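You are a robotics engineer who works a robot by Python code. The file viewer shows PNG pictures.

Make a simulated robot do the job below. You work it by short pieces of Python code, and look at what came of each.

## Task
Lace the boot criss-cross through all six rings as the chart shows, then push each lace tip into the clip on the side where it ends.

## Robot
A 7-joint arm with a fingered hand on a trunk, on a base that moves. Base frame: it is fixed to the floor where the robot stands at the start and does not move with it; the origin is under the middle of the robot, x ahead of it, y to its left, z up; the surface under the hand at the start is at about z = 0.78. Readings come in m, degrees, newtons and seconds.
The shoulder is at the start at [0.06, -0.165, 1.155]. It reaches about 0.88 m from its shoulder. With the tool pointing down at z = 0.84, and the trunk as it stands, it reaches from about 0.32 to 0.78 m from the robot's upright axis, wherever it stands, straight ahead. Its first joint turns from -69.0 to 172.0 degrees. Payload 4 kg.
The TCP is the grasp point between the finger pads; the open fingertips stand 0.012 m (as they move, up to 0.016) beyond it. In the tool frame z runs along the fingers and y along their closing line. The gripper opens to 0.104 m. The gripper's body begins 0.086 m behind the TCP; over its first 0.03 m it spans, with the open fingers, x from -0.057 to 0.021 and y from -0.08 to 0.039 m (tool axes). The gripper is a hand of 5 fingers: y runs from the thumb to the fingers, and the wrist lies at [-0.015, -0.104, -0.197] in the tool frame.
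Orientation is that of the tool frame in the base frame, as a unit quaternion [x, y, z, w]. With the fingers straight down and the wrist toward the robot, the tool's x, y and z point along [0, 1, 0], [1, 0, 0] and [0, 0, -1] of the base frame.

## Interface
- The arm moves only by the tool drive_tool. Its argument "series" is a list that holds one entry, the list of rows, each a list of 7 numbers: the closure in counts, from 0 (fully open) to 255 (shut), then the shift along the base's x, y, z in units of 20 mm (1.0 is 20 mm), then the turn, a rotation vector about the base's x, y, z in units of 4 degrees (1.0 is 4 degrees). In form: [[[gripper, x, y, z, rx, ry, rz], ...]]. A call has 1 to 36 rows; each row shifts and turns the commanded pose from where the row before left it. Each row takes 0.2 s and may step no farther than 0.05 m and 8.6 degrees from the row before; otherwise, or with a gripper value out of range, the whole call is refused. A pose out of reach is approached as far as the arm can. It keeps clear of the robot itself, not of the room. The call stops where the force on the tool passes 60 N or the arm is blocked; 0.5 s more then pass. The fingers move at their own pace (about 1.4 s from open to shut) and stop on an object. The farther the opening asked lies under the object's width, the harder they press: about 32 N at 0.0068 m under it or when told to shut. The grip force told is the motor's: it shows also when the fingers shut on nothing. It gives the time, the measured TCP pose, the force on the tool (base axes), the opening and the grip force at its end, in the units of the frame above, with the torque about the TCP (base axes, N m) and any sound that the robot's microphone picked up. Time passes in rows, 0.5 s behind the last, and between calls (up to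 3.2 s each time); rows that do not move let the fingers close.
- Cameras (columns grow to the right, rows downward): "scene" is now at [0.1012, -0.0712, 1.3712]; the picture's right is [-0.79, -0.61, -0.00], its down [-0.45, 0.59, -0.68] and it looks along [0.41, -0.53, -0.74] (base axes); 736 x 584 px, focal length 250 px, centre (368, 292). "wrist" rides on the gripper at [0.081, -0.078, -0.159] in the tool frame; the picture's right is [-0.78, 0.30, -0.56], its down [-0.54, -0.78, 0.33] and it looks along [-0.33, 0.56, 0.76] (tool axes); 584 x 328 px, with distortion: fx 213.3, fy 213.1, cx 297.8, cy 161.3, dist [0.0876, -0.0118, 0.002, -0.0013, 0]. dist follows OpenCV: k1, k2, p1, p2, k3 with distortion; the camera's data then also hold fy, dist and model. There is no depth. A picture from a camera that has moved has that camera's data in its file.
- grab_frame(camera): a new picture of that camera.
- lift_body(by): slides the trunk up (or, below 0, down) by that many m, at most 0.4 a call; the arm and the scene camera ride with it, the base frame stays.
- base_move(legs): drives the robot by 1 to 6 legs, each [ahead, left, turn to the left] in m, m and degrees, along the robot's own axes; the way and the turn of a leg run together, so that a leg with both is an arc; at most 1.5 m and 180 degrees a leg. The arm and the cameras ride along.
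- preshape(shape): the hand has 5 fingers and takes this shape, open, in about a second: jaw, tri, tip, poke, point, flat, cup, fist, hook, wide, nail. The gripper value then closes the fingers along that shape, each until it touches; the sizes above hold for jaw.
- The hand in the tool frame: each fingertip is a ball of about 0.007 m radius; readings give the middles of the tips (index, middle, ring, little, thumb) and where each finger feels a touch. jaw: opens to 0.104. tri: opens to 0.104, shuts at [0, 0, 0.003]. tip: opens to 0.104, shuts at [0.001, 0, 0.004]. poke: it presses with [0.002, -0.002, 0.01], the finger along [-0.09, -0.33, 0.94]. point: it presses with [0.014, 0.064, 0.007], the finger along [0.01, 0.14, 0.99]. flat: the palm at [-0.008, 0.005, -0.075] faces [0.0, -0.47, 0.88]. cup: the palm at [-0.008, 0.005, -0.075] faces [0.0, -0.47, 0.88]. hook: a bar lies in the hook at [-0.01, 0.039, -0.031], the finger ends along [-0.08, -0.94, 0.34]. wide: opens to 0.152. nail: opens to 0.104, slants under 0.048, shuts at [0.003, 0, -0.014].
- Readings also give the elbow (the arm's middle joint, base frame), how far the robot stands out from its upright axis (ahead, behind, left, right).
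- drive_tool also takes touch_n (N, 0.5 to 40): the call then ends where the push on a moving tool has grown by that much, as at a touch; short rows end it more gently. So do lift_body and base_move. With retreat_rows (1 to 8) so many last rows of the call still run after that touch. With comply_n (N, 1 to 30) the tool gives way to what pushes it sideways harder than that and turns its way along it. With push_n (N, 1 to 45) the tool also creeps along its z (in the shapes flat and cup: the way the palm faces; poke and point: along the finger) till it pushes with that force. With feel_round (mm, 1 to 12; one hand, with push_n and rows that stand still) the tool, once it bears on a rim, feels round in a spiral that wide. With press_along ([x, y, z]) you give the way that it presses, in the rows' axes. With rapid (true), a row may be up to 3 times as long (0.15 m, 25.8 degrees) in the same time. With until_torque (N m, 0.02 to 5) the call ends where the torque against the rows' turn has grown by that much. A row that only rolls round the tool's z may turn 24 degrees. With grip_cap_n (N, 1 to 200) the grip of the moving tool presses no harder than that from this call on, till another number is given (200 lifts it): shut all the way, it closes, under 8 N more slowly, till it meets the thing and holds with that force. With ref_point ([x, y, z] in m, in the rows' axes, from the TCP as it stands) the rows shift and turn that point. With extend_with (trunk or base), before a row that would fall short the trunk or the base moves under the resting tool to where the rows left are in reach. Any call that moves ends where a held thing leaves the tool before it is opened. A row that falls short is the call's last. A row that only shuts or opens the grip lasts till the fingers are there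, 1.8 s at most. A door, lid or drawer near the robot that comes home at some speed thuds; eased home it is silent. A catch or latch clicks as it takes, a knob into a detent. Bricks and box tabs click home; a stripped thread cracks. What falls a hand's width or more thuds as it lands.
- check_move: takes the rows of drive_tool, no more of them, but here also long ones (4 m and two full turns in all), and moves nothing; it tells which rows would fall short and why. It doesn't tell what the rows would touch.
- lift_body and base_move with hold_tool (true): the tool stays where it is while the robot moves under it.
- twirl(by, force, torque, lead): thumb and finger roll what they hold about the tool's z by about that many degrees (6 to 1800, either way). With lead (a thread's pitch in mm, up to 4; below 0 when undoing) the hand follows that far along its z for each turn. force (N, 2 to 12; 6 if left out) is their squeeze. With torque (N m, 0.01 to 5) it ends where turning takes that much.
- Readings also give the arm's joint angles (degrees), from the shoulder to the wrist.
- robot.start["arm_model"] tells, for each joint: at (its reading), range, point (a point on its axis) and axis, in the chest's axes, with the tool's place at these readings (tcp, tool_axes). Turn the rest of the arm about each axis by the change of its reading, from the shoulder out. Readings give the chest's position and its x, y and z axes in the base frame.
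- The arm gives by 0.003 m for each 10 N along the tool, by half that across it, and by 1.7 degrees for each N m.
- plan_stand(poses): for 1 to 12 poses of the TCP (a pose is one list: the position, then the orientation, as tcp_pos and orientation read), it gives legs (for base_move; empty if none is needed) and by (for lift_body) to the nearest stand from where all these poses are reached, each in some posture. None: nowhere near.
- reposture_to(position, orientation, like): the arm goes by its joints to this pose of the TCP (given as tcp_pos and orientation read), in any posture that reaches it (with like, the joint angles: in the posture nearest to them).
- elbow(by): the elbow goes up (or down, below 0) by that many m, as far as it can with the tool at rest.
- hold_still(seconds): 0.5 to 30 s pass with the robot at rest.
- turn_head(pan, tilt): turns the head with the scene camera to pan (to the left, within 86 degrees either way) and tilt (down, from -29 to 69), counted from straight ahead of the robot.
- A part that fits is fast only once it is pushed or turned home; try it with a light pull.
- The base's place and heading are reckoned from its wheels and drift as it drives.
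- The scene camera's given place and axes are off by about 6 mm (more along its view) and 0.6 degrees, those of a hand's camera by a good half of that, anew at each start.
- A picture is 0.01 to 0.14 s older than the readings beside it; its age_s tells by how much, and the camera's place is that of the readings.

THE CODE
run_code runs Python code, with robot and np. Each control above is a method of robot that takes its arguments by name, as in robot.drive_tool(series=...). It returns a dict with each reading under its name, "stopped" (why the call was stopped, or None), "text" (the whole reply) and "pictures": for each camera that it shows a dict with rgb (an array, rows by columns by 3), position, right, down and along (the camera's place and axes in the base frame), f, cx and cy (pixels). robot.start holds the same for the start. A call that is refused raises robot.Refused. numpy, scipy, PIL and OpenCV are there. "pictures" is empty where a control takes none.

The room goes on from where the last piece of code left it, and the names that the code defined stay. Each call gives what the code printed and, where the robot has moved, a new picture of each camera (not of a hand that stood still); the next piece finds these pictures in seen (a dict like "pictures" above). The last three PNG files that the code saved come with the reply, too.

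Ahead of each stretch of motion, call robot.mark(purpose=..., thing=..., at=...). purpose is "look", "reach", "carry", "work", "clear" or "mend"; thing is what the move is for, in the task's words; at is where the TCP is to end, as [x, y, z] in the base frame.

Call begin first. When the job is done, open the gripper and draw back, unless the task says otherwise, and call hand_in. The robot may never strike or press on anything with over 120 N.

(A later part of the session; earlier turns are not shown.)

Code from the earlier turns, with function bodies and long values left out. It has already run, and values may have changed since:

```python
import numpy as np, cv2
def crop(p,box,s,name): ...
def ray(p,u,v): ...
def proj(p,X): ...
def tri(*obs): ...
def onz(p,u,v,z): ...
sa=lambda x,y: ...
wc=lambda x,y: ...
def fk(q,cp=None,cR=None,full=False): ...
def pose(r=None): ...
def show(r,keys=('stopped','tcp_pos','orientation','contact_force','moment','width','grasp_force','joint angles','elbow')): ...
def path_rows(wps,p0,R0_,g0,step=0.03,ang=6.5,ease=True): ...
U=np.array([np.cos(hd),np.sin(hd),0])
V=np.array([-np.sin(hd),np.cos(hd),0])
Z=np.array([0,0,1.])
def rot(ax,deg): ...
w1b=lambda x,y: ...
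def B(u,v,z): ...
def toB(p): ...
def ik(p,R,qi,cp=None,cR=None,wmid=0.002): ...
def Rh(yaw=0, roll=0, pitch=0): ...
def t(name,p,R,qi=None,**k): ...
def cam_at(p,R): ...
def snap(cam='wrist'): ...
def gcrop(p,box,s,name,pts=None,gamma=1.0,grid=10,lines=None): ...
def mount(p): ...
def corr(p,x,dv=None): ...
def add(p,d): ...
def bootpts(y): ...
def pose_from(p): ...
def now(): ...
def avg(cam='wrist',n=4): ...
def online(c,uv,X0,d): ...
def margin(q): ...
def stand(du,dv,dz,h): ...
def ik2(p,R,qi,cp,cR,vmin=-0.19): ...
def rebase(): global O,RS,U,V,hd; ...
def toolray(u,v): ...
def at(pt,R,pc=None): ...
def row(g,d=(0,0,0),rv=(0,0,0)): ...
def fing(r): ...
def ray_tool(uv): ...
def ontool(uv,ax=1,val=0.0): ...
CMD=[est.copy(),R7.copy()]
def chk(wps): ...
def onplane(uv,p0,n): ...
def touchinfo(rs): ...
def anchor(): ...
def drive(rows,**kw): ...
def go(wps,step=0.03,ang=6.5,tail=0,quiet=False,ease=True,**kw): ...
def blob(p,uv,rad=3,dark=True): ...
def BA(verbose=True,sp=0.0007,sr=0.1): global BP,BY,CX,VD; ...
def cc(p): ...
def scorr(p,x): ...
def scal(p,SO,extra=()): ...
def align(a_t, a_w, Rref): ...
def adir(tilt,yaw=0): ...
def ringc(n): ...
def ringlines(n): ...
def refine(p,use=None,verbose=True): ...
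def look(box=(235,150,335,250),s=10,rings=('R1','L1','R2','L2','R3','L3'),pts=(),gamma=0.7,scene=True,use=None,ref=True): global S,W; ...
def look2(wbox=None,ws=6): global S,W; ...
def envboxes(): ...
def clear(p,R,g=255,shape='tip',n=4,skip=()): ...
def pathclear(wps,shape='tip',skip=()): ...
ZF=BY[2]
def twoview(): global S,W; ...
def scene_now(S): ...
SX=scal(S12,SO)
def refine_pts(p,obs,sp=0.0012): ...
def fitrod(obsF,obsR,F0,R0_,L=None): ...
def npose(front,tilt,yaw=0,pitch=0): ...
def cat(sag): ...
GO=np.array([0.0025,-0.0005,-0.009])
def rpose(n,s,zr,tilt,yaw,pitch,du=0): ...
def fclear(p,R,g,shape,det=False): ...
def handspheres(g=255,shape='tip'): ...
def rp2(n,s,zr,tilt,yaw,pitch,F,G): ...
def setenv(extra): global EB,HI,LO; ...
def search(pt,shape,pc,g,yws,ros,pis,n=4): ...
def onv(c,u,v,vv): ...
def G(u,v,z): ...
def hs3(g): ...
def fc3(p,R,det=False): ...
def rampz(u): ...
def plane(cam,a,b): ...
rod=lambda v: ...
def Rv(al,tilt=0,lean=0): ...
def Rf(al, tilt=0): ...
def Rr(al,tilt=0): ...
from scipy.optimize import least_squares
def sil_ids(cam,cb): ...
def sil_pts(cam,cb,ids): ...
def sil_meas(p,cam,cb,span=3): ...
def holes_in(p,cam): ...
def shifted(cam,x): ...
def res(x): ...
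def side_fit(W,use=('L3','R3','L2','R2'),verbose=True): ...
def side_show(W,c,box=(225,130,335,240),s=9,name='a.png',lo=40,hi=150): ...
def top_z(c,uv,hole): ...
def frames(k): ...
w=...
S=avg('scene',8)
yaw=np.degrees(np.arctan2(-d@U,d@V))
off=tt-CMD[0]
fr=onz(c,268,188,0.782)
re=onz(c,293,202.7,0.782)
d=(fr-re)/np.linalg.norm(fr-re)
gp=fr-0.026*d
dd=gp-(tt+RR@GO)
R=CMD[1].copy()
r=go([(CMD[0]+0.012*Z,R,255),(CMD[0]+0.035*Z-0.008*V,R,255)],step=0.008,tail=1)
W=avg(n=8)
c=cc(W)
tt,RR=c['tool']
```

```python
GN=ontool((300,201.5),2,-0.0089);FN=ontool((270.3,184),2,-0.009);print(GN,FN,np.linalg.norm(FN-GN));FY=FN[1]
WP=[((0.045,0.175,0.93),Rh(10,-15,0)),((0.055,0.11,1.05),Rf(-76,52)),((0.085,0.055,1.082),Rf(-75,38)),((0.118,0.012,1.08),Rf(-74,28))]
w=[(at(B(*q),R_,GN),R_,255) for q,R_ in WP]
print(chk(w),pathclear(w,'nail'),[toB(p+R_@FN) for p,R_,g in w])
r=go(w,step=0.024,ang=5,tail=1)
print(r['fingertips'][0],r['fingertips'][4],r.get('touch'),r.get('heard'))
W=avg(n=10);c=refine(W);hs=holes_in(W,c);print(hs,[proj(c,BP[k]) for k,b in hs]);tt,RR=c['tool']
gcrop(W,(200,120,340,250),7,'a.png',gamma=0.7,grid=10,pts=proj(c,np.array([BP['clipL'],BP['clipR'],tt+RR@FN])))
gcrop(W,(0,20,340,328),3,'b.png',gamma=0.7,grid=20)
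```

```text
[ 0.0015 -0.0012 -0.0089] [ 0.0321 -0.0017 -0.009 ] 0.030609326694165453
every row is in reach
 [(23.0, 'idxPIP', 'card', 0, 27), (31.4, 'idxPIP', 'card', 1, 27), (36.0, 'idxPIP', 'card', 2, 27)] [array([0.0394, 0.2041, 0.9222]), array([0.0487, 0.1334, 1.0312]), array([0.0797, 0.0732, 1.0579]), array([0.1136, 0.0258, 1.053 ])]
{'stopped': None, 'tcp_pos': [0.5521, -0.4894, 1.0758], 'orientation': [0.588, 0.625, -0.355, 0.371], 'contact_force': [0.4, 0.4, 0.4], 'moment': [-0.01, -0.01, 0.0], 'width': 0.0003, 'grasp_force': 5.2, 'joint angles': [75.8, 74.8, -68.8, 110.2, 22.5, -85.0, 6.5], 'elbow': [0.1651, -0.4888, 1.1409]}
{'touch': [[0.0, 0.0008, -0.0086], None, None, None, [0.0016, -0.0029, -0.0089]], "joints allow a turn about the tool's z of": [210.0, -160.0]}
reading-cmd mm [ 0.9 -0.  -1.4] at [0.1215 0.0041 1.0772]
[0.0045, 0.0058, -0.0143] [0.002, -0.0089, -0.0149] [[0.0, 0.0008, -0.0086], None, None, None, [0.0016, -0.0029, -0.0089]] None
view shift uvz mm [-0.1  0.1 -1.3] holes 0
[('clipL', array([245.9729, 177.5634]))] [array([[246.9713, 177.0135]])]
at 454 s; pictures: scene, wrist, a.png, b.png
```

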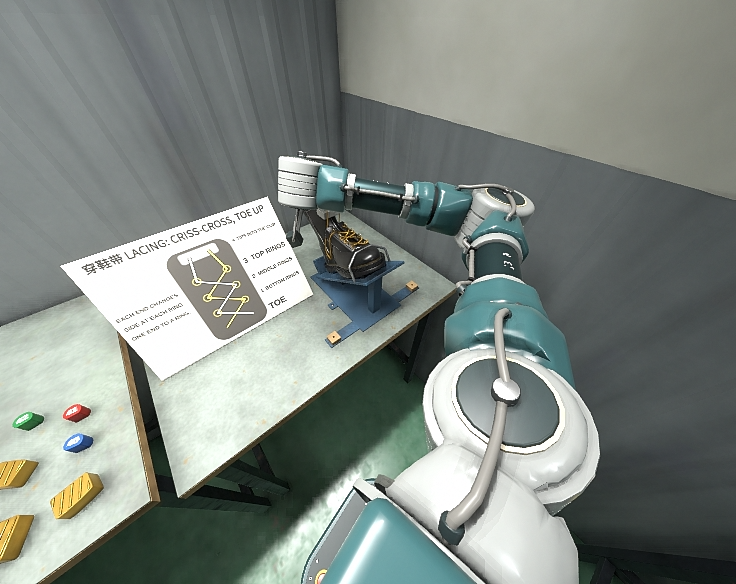

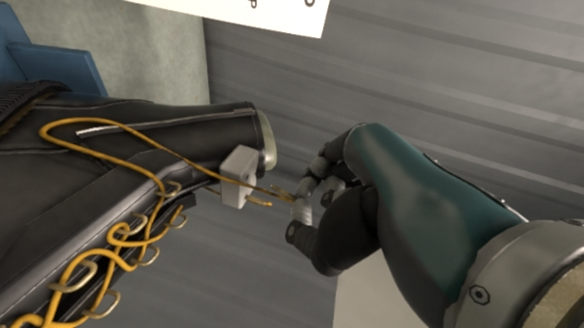

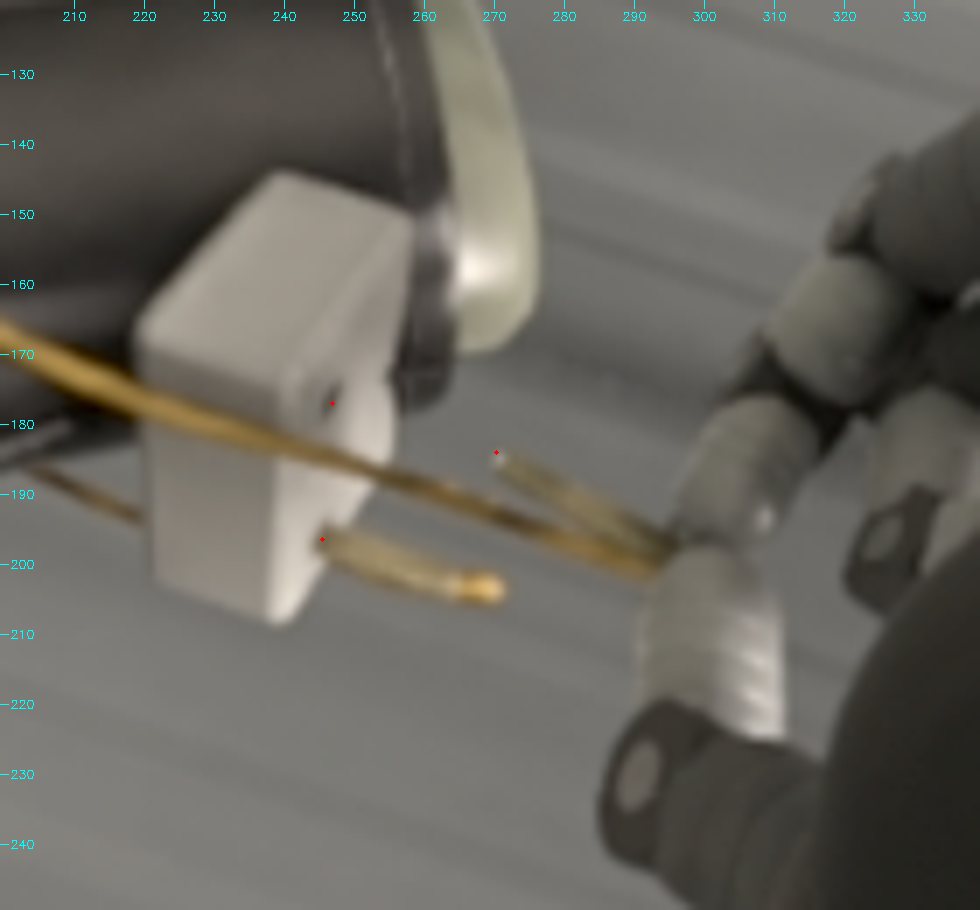

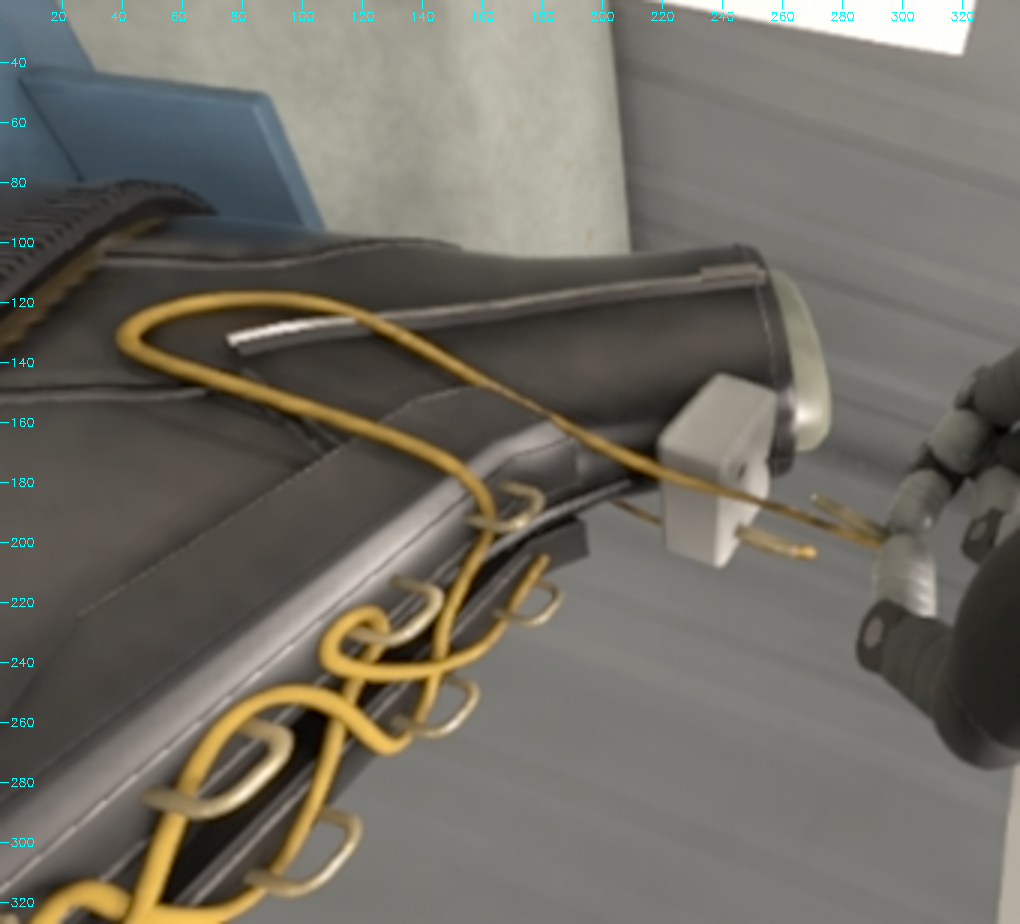

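```python
FN=ontool((270,184.3),1,FY);print(FN)
s_=least_squares(lambda x:np.r_[(proj(shifted(c,x),BP['clipL'])[0]-hs[0][1])/0.2,x/1.0],np.zeros(3));c=shifted(c,s_.x);tt,RR=c['tool'];print(s_.x)
off=tt-CMD[0];print(off@np.array([U,V,Z]).T)
off=0.5*off
R=Rr(-74,0);pf=at(BP['clipL']+0.006*Z,R,FN)
w=[(at(BP['clipL']+0.016*Z-0.003*U+0.003*V,Rr(-74,10),FN)-off,Rr(-74,10),255),(pf-off,R,255)]
print(chk(w),pathclear(w,'nail'),fclear(pf-0.021*Z,R,255,'nail',True))
r=go(w,step=0.005,ang=3.5,tail=2,touch_n=3,grip_cap_n=12)
print(r['fingertips'][0],r['fingertips'][4],r.get('touch'))
W=avg(n=14);c=side_fit(W);tt,RR=c['tool'];print(toB(tt+RR@FN),toB(refine(W)['tool'][0]+RR@FN),toB(cc(W)['tool'][0]+RR@FN))
side_show(W,c,(205,140,325,250),8,hi=170)
gcrop((np.clip((W['rgb'].astype(float)-40)/110,0,1)*255).astype(np.uint8),(245,165,315,215),14,'b.png',grid=5)
```

```text
[ 0.032  -0.0017 -0.0083]
[0.6435 0.3444 0.5882]
[ 0.0019  0.0008 -0.0016]
every row is in reach
 [(19.8, 'idxPIP', 'shaft2', 6, 7), (24.2, 'idxPIP', 'shaft2', 5, 7), (28.7, 'idxPIP', 'shaft2', 4, 7)] [(7.3, 'thumb', 'clip'), (7.8, 'idxDIP', 'clip'), (7.9, 'idx2', 'clip'), (8.0, 'idxPIP', 'shaft2')]
{'stopped': None, 'tcp_pos': [0.5574, -0.4907, 1.0649], 'orientation': [0.491, 0.517, -0.478, 0.513], 'contact_force': [0.2, 0.2, -0.2], 'moment': [0.01, 0.03, 0.0], 'width': 0.0001, 'grasp_force': 11.8, 'joint angles': [72.6, 71.9, -82.2, 110.9, -8.0, -88.6, 7.2], 'elbow': [0.1807, -0.4828, 1.124]}
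{'mean force': [-0.12, 0.31, -0.15], 'touch': [[-0.0001, 0.0009, -0.0069], None, None, None, [-0.0018, -0.0042, -0.0072]], "joints allow a turn about the tool's z of": [190.0, -150.0]}
reading-cmd mm [ 0.2 -0.8 -0.5] at [0.1275 0.0049 1.0654]
[0.0038, 0.0061, -0.0134] [0.002, -0.0089, -0.0149] [[-0.0001, 0.0009, -0.0069], None, None, None, [-0.0018, -0.0042, -0.0072]]
side fit [-0.68  1.14 -0.98  0.14 -0.75  0.22] -46.6 -107.8
view shift uvz mm [-0.2  0.3 -1.3] holes 0
[0.1235 0.0127 1.0316] [0.124  0.0119 1.0313] [0.1242 0.0116 1.0326]
at 457 s; pictures: scene, wrist, a.png, b.png
```

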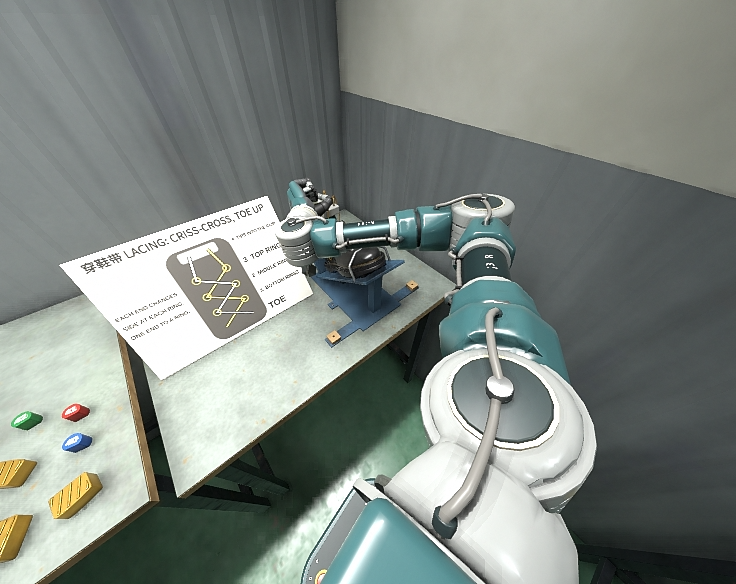

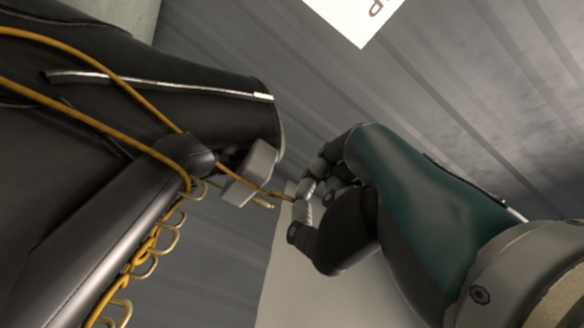

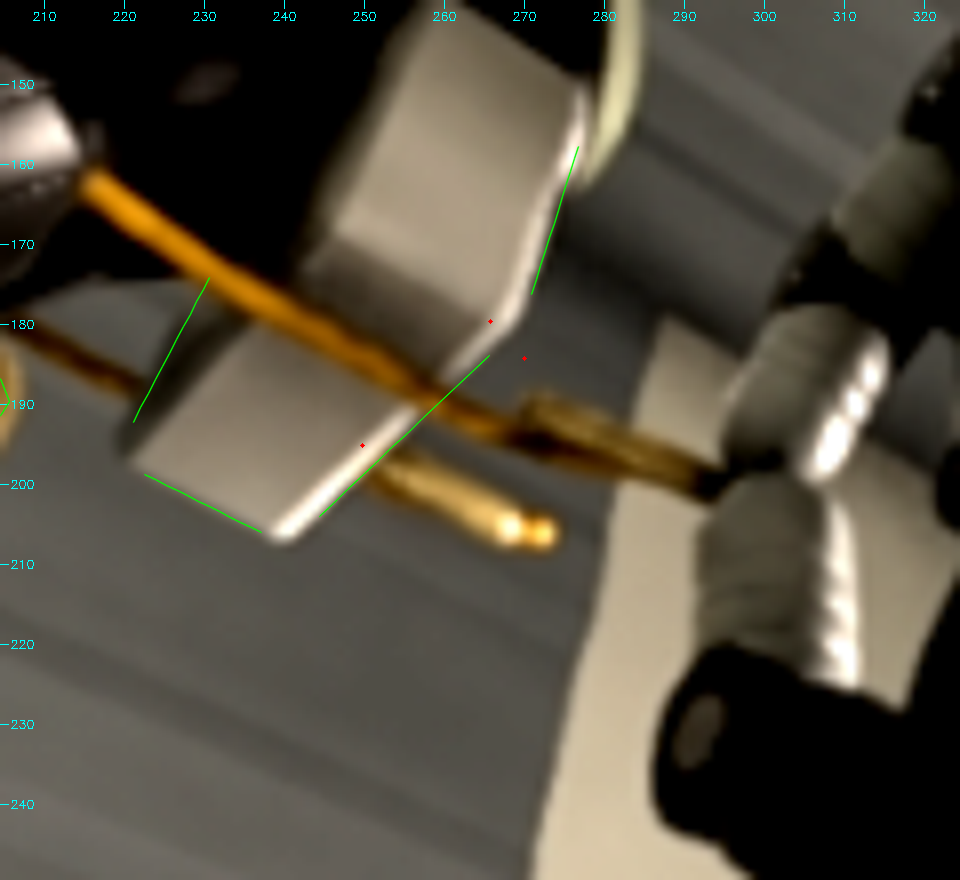

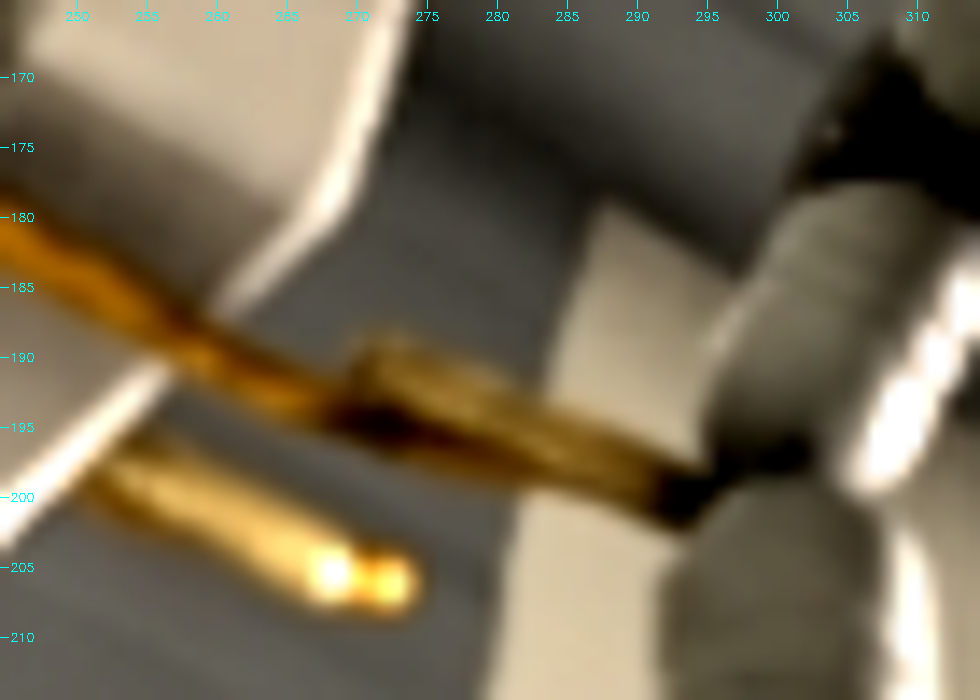

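```python
S=avg('scene',16);cs=scorr(S,SX)
cands=[ontool((269.5,190),2,zt) for zt in (-0.009,-0.006,-0.003,0.0)]
for F in cands: print(F,toB(tt+RR@F),proj(cs,tt+RR@F))
print(proj(cs,np.array([BP['clipL'],BP['clipR'],BP['clipR']+0.02*Z])))
gcrop(S,(305,180,345,220),24,'c.png',gamma=0.6,grid=5)
gcrop(S,(305,180,345,220),24,'b.png',gamma=0.6,grid=5,pts=proj(cs,np.array([tt+RR@F for F in cands]+[BP['clipL'],BP['clipR'],tt+RR@GN])))
```

```text
[ 0.0307 -0.0065 -0.009 ] [0.1187 0.012  1.0329] [[326.2182 207.347 ]]
[ 0.0297 -0.0051 -0.006 ] [0.1209 0.0095 1.0339] [[326.5305 206.342 ]]
[ 0.0287 -0.0037 -0.003 ] [0.1231 0.007  1.0349] [[326.8412 205.3417]]
[ 0.0277 -0.0023 -0.    ] [0.1252 0.0045 1.0358] [[327.1506 204.3459]]
[[324.7147 208.7954]
 [333.3461 205.4775]
 [332.618  198.294 ]]
at 457 s; pictures: c.png, b.png
```

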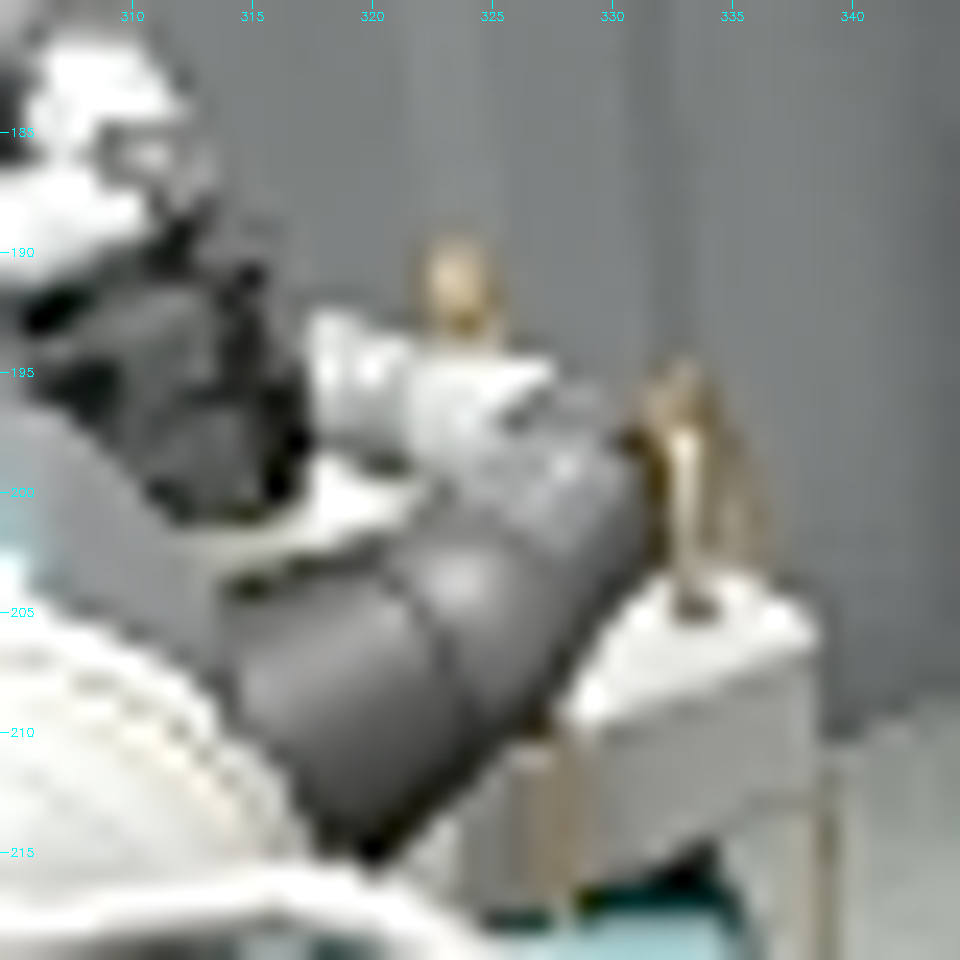

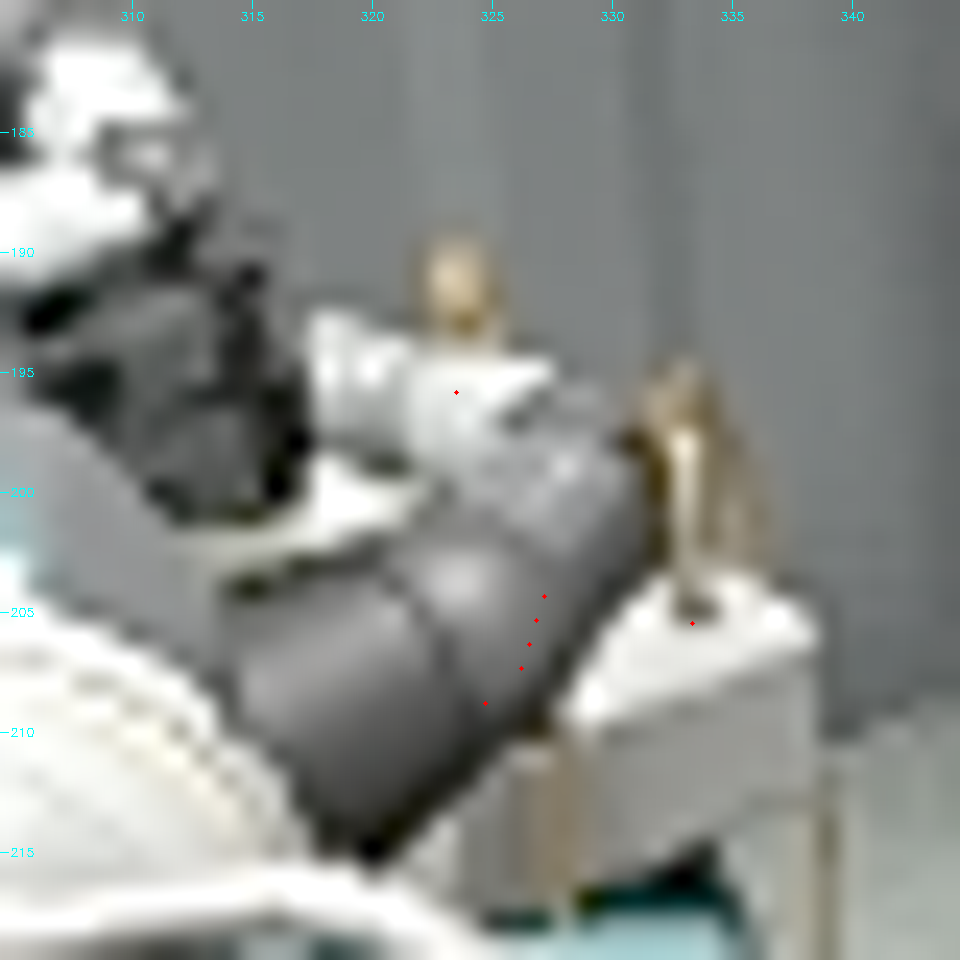

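```python
FN=ontool((269.5,190),2,-0.0048);GN=ontool((301,202.3),2,-0.0088);print(FN,GN,(FN-GN)/np.linalg.norm(FN-GN))
cr=refine(W);off=(c['tool'][0]+cr['tool'][0])/2-CMD[0]
R=Rr(-74,0)
r=go([(at(BP['clipL']+0.0045*Z,R,FN)-off,R,255)],step=0.002,ang=2.5,tail=2,touch_n=3)
W=avg(n=14);c=side_fit(W);cr=refine(W);tt,RR=c['tool'];print(toB(tt+RR@FN),toB(cr['tool'][0]+RR@FN),toB(cc(W)['tool'][0]+RR@FN))
side_show(W,c,(205,140,325,250),8,hi=170)
gcrop((np.clip((W['rgb'].astype(float)-40)/110,0,1)*255).astype(np.uint8),(245,165,315,215),14,'b.png',grid=5)
S=avg('scene',10);cs=scorr(S,SX)
gcrop(S,(305,180,345,220),24,'c.png',gamma=0.6,grid=5,pts=proj(cs,np.array([tt+RR@FN,BP['clipL'],BP['clipR'],tt+RR@GN])))
```

```text
[ 0.0293 -0.0045 -0.0048] [ 0.0003 -0.0013 -0.0088] [ 0.9847 -0.1091  0.1359]
view shift uvz mm [-0.2  0.3 -1.3] holes 0
{'stopped': None, 'tcp_pos': [0.5578, -0.4899, 1.0601], 'orientation': [0.542, 0.525, -0.421, 0.503], 'contact_force': [0.5, -0.6, 0.0], 'moment': [0.0, 0.04, 0.01], 'width': 0.0001, 'grasp_force': 12.7, 'joint angles': [71.8, 72.5, -79.8, 111.5, -5.3, -87.5, 14.0], 'elbow': [0.1742, -0.4842, 1.1184]}
{'mean force': [-0.24, 0.2, -0.17], "joints allow a turn about the tool's z of": [190.0, -160.0]}
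reading-cmd mm [-0.7 -1.  -1.8] at [0.1286 0.0061 1.0619]
side fit [-0.37  0.46 -0.95  0.15 -0.94 -0.19] -46.3 -93.6
view shift uvz mm [ 0.1 -0.2 -1.2] holes 0
[0.1243 0.0149 1.0311] [0.1248 0.0142 1.0308] [0.1247 0.0145 1.032 ]
at 461 s; pictures: scene, wrist, a.png, b.png, c.png
```

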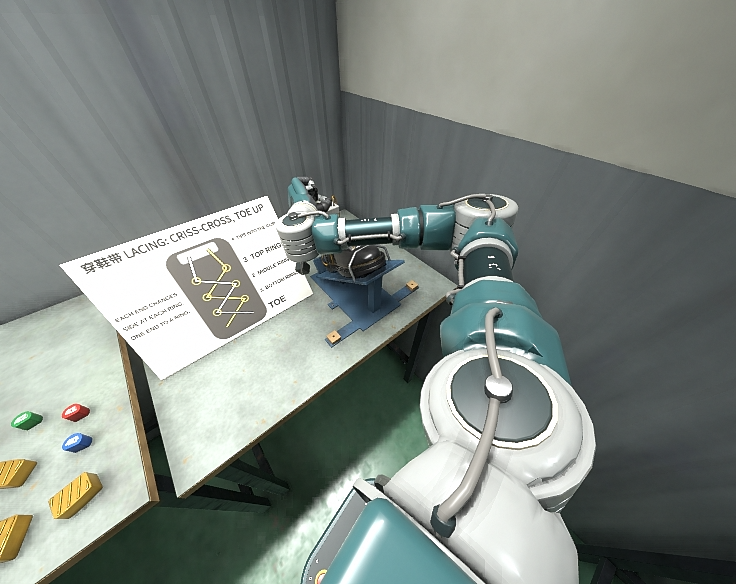

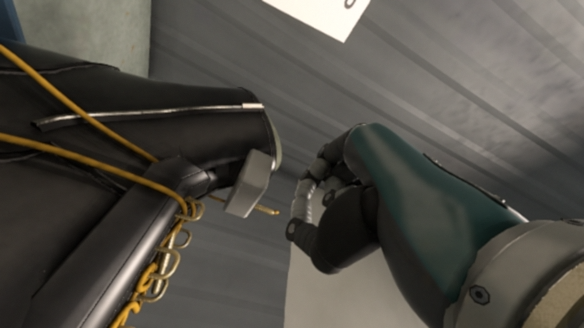

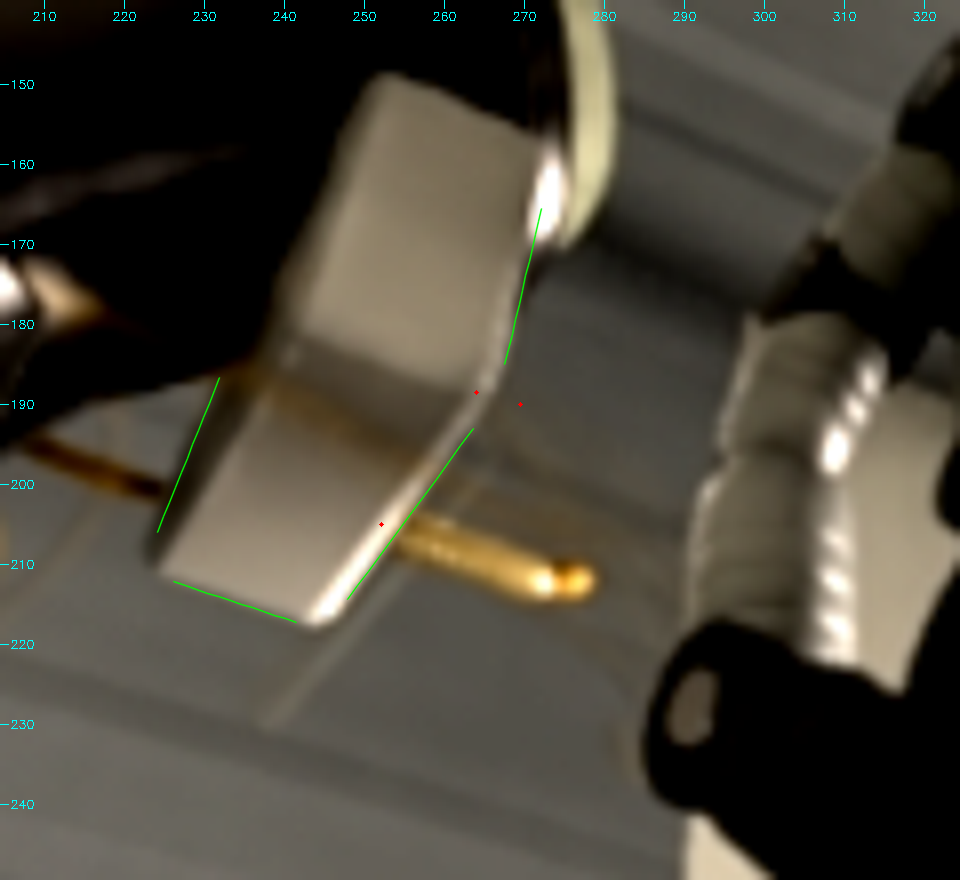

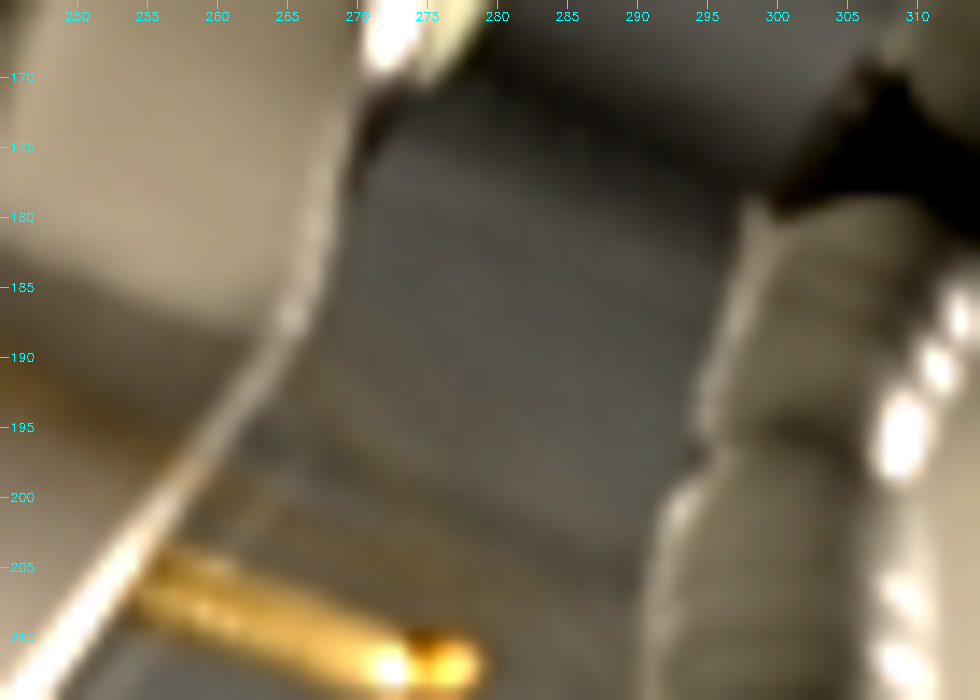

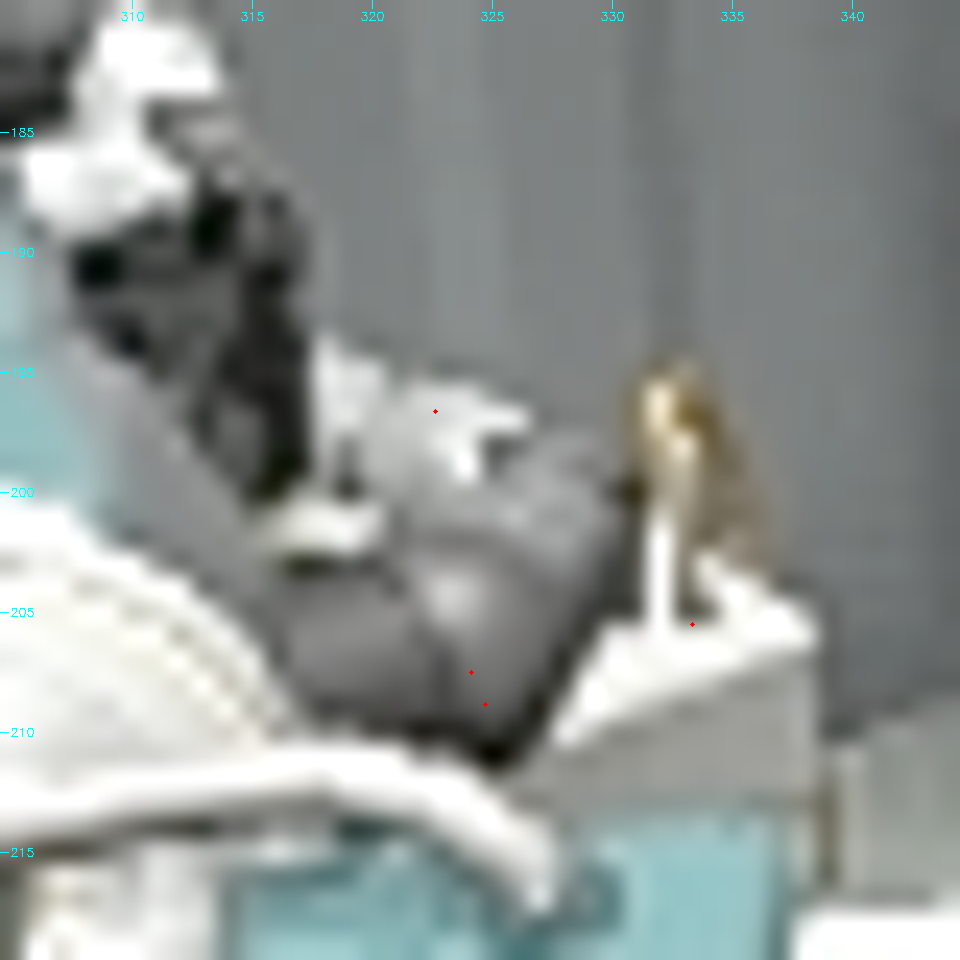

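```python
W=avg(n=10);c=side_fit(W)
gcrop(W,(0,20,300,328),3,'b.png',gamma=0.6,grid=20)
gcrop(W,(130,130,240,260),8,'a.png',gamma=0.6,grid=10)
print(top_z(c,(278.5,212),'clipR'))
```

```text
side fit [-0.37  0.46 -0.96  0.14 -0.92 -0.27] -44.2 -97.0
1.0518604729179537
at 461 s; pictures: b.png, a.png
```

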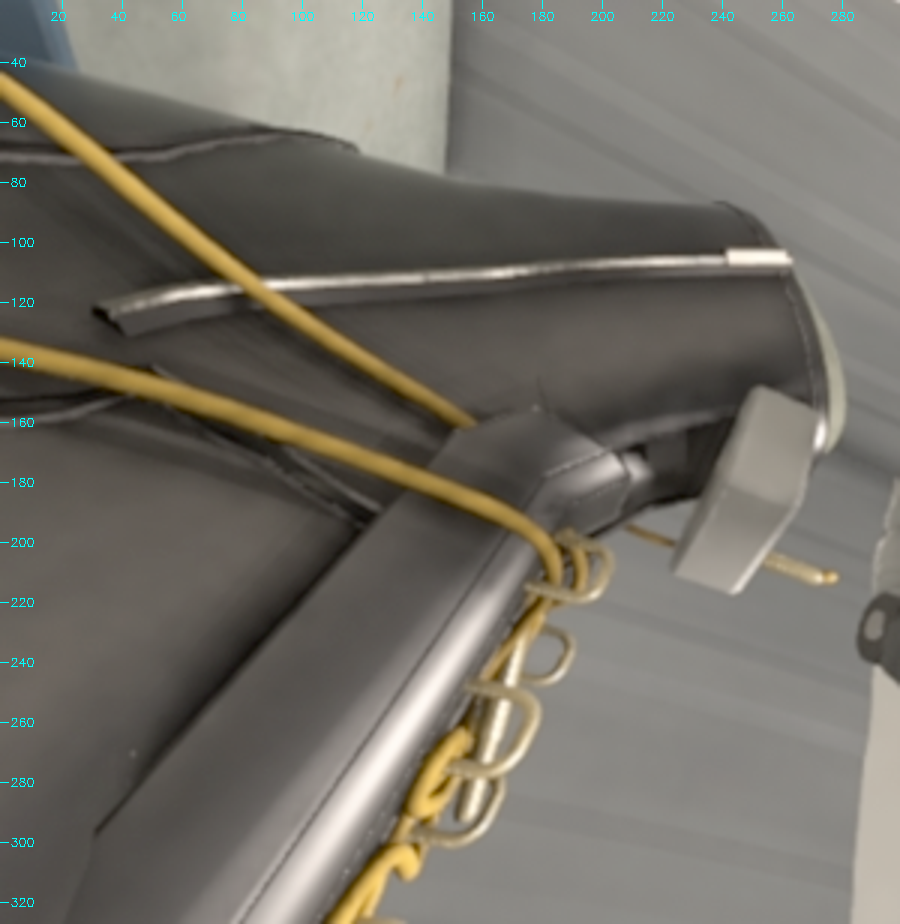

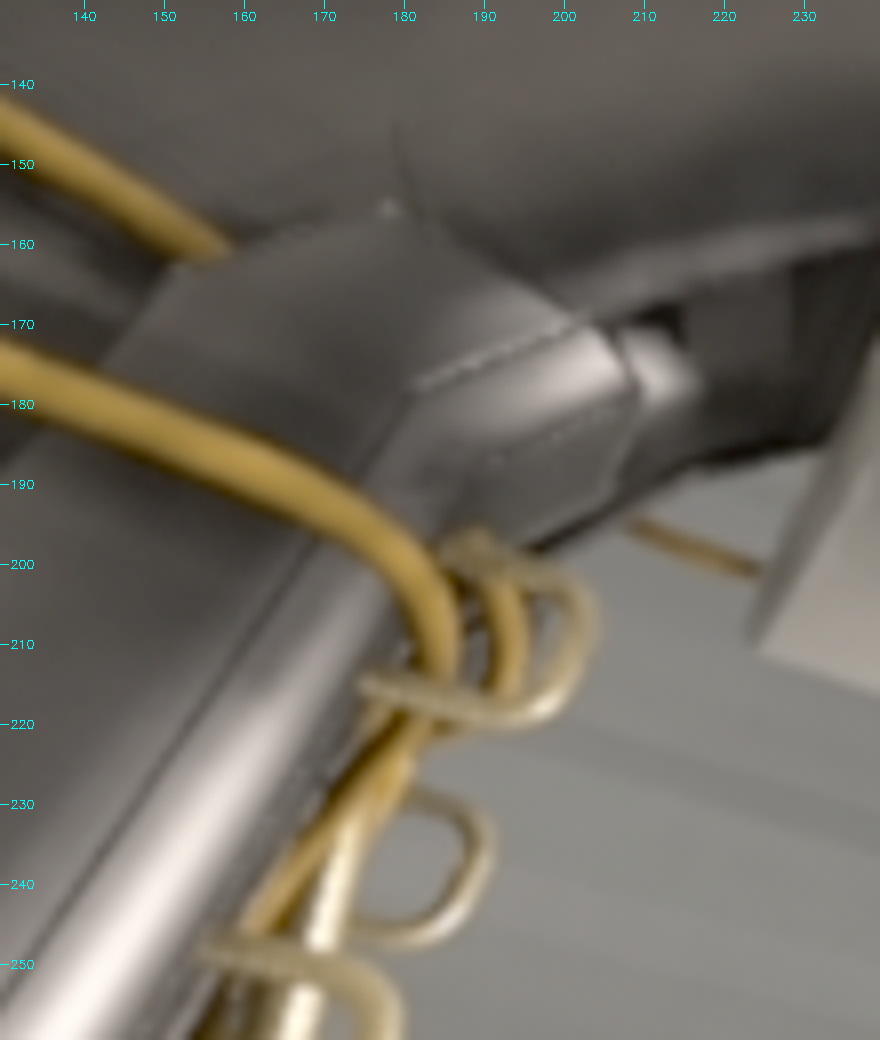

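```python
V5=[W,c]
for v in (0.012,0.005,-0.002):
    print(v,[toB(onv(c,*uv,v)) for uv in [(154.5,291),(173.5,232),(193,210),(186,199)]])
for yw in (30,60,90):
    R=Rh(yw,0,0)
    w=[(at(B(0.105,0.035,1.08),Rf(-70,25),GO),Rf(-70,25),240),(at(B(0.075,0.02,1.08),Rh(yw/2+10,-25,0),GO),Rh(yw/2+10,-25,0),230),(at(B(0.055,0.005,1.045),R,GO),R,227)]
    print(yw,chk(w),pathclear(w,'nail'))
```

```text
0.012 [array([0.0463, 0.012 , 0.9883]), array([0.074 , 0.012 , 0.9826]), array([0.0898, 0.012 , 0.9862]), array([0.0956, 0.012 , 0.9794])]
0.005 [array([0.0479, 0.005 , 0.988 ]), array([0.077 , 0.005 , 0.9821]), array([0.0937, 0.005 , 0.9859]), array([0.0997, 0.005 , 0.9787])]
-0.002 [array([ 0.0495, -0.002 ,  0.9878]), array([ 0.08  , -0.002 ,  0.9816]), array([ 0.0975, -0.002 ,  0.9856]), array([ 0.1038, -0.002 ,  0.9781])]
30 every row is in reach
 [(29.6, 'idx3', 'shaft2', 0, 22), (36.5, 'nail', 'clip', 1, 22), (40.9, 'nail', 'clip', 2, 22)]
60 every row is in reach
 [(29.8, 'idx3', 'shaft2', 0, 24), (36.8, 'nail', 'clip', 1, 24), (41.3, 'nail', 'clip', 2, 24)]
90 every row is in reach
 [(29.8, 'idx3', 'shaft2', 0, 29), (36.7, 'nail', 'clip', 1, 29), (41.2, 'nail', 'clip', 2, 29)]
at 461 s; pictures: scene, wrist
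```

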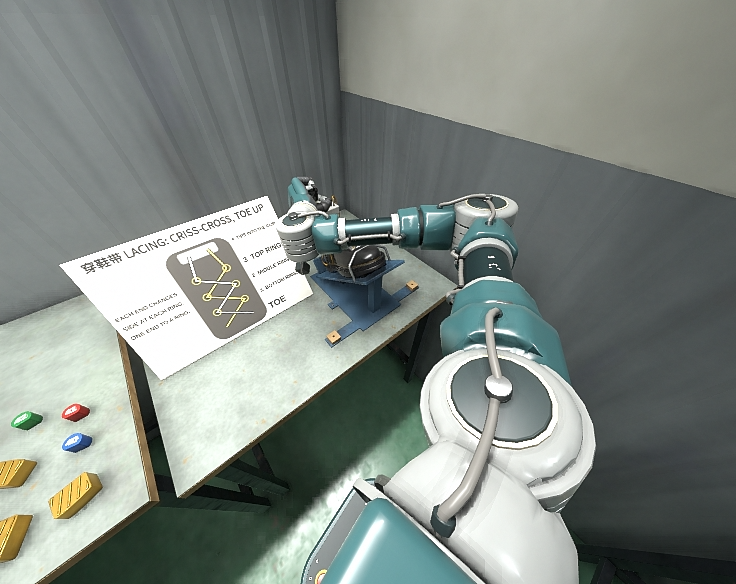

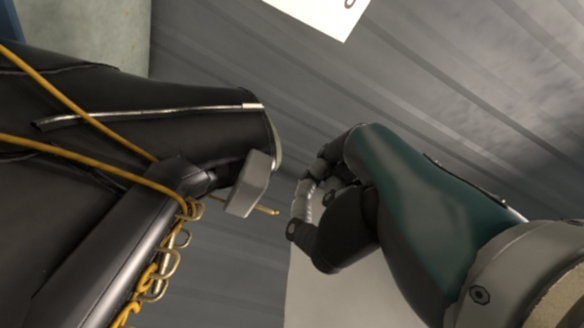

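```python
robot.mark(purpose='mend',thing='pick up the fallen left lace tip',at=list(map(float,at(B(0.07,0.005,0.985),Rh(80,0,0),GO))))
w=[(at(B(0.108,0.035,1.08),Rf(-70,25),GO),Rf(-70,25),240),(at(B(0.085,0.0,1.075),Rh(40,-20,0),GO),Rh(40,-20,0),227)]
r=go(w,step=0.015,ang=5.5,tail=1,grip_cap_n=200)
W=avg(n=10);c=refine(W);V6=[W,c];tt,RR=c['tool']
print(proj(c,B(0.07,0,ZF)))
gcrop(W,(130,90,330,290),5,'a.png',gamma=0.65,grid=10)
S=avg('scene',10);gcrop(S,(310,195,385,270),13,'c.png',gamma=0.7)
```

```text
{'stopped': None, 'tcp_pos': [0.518, -0.4883, 1.067], 'orientation': [0.51, 0.843, -0.091, 0.147], 'contact_force': [-0.1, -1.1, -0.9], 'moment': [0.0, -0.01, 0.0], 'width': 0.0098, 'grasp_force': 0.1, 'joint angles': [80.3, 87.1, -62.1, 94.4, 87.7, -67.1, -26.9], 'elbow': [0.0976, -0.5036, 1.1612]}
{"joints allow a turn about the tool's z of": [110.0, -150.0]}
reading-cmd mm [ 0.5  1.7 -0.4] at [ 0.0889 -0.0038  1.0674]
view shift uvz mm [ 1.8 -0.5  0.4] holes 1
[[219.8324 209.5551]]
at 464 s; pictures: scene, wrist, a.png, c.png
```

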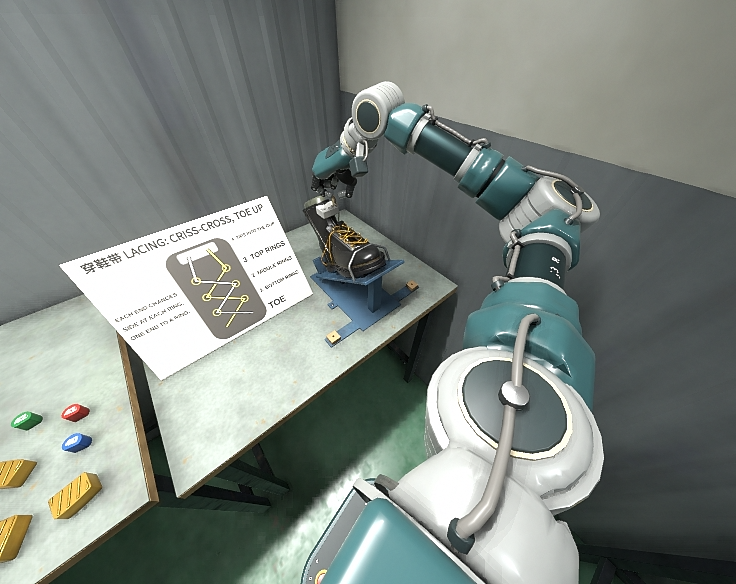

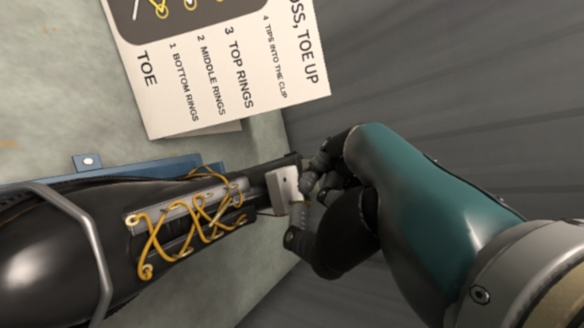

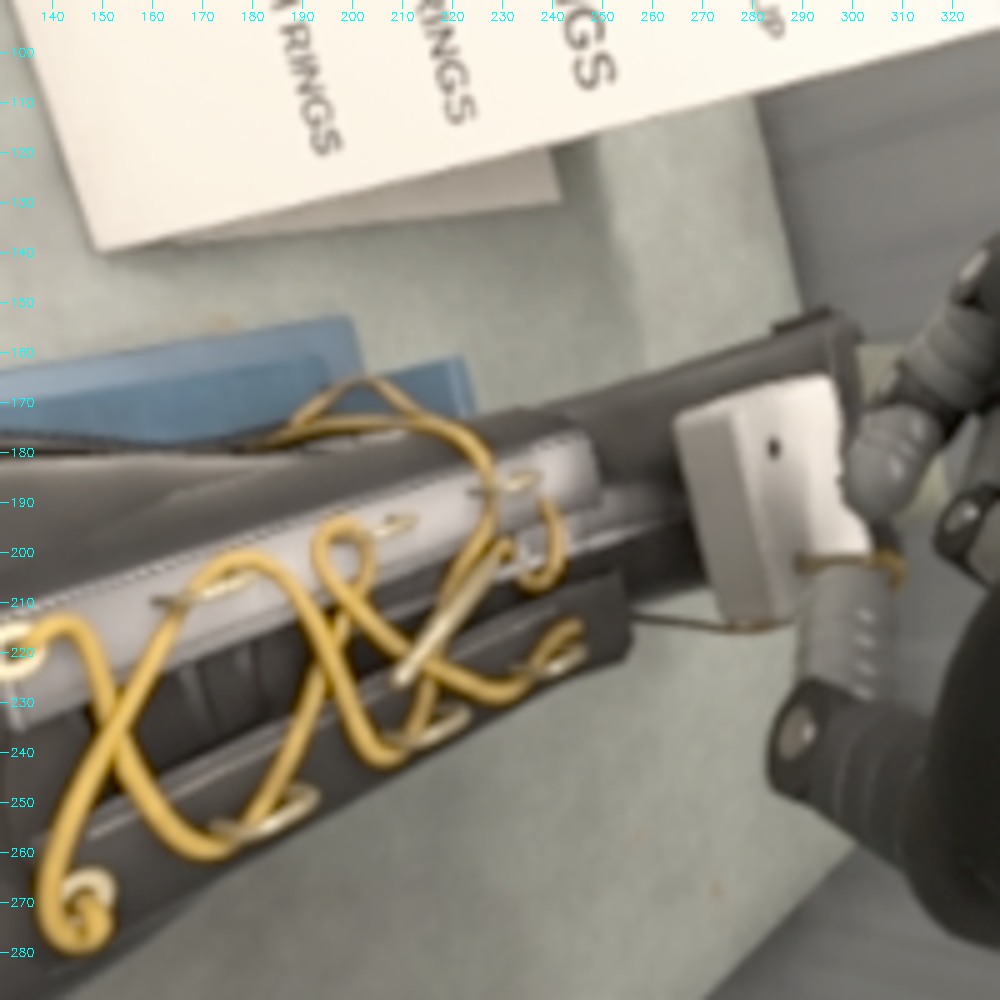

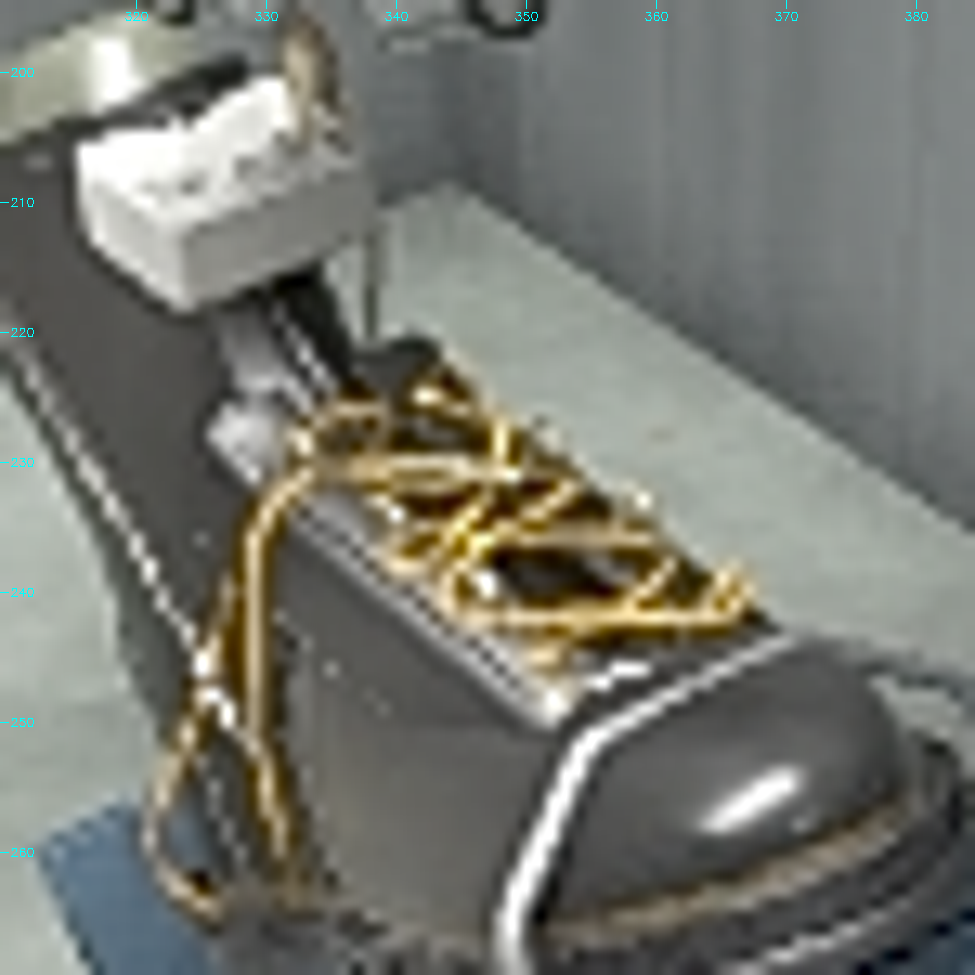

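```python
gcrop(W,(185,175,260,250),13,'a.png',gamma=0.75,grid=5,lines=[proj(c,ringlines(n)) for n in ('L2','R2','L3','R3')])
gcrop(V5[0],(140,215,200,305),11,'b.png',gamma=0.7,grid=5)
for a_,b_ in [((209,227),(154.5,291.5)),((228.5,201),(173.8,232))]:
    X,res=tri((c,*a_),(V5[1],*b_));print(toB(X),res)
```

```text
[ 0.0509 -0.0094  0.9876] [0.0001, 0.0001]
[0.0783 0.0052 0.9829] [0.0014, 0.0014]
at 464 s; pictures: a.png, b.png
```

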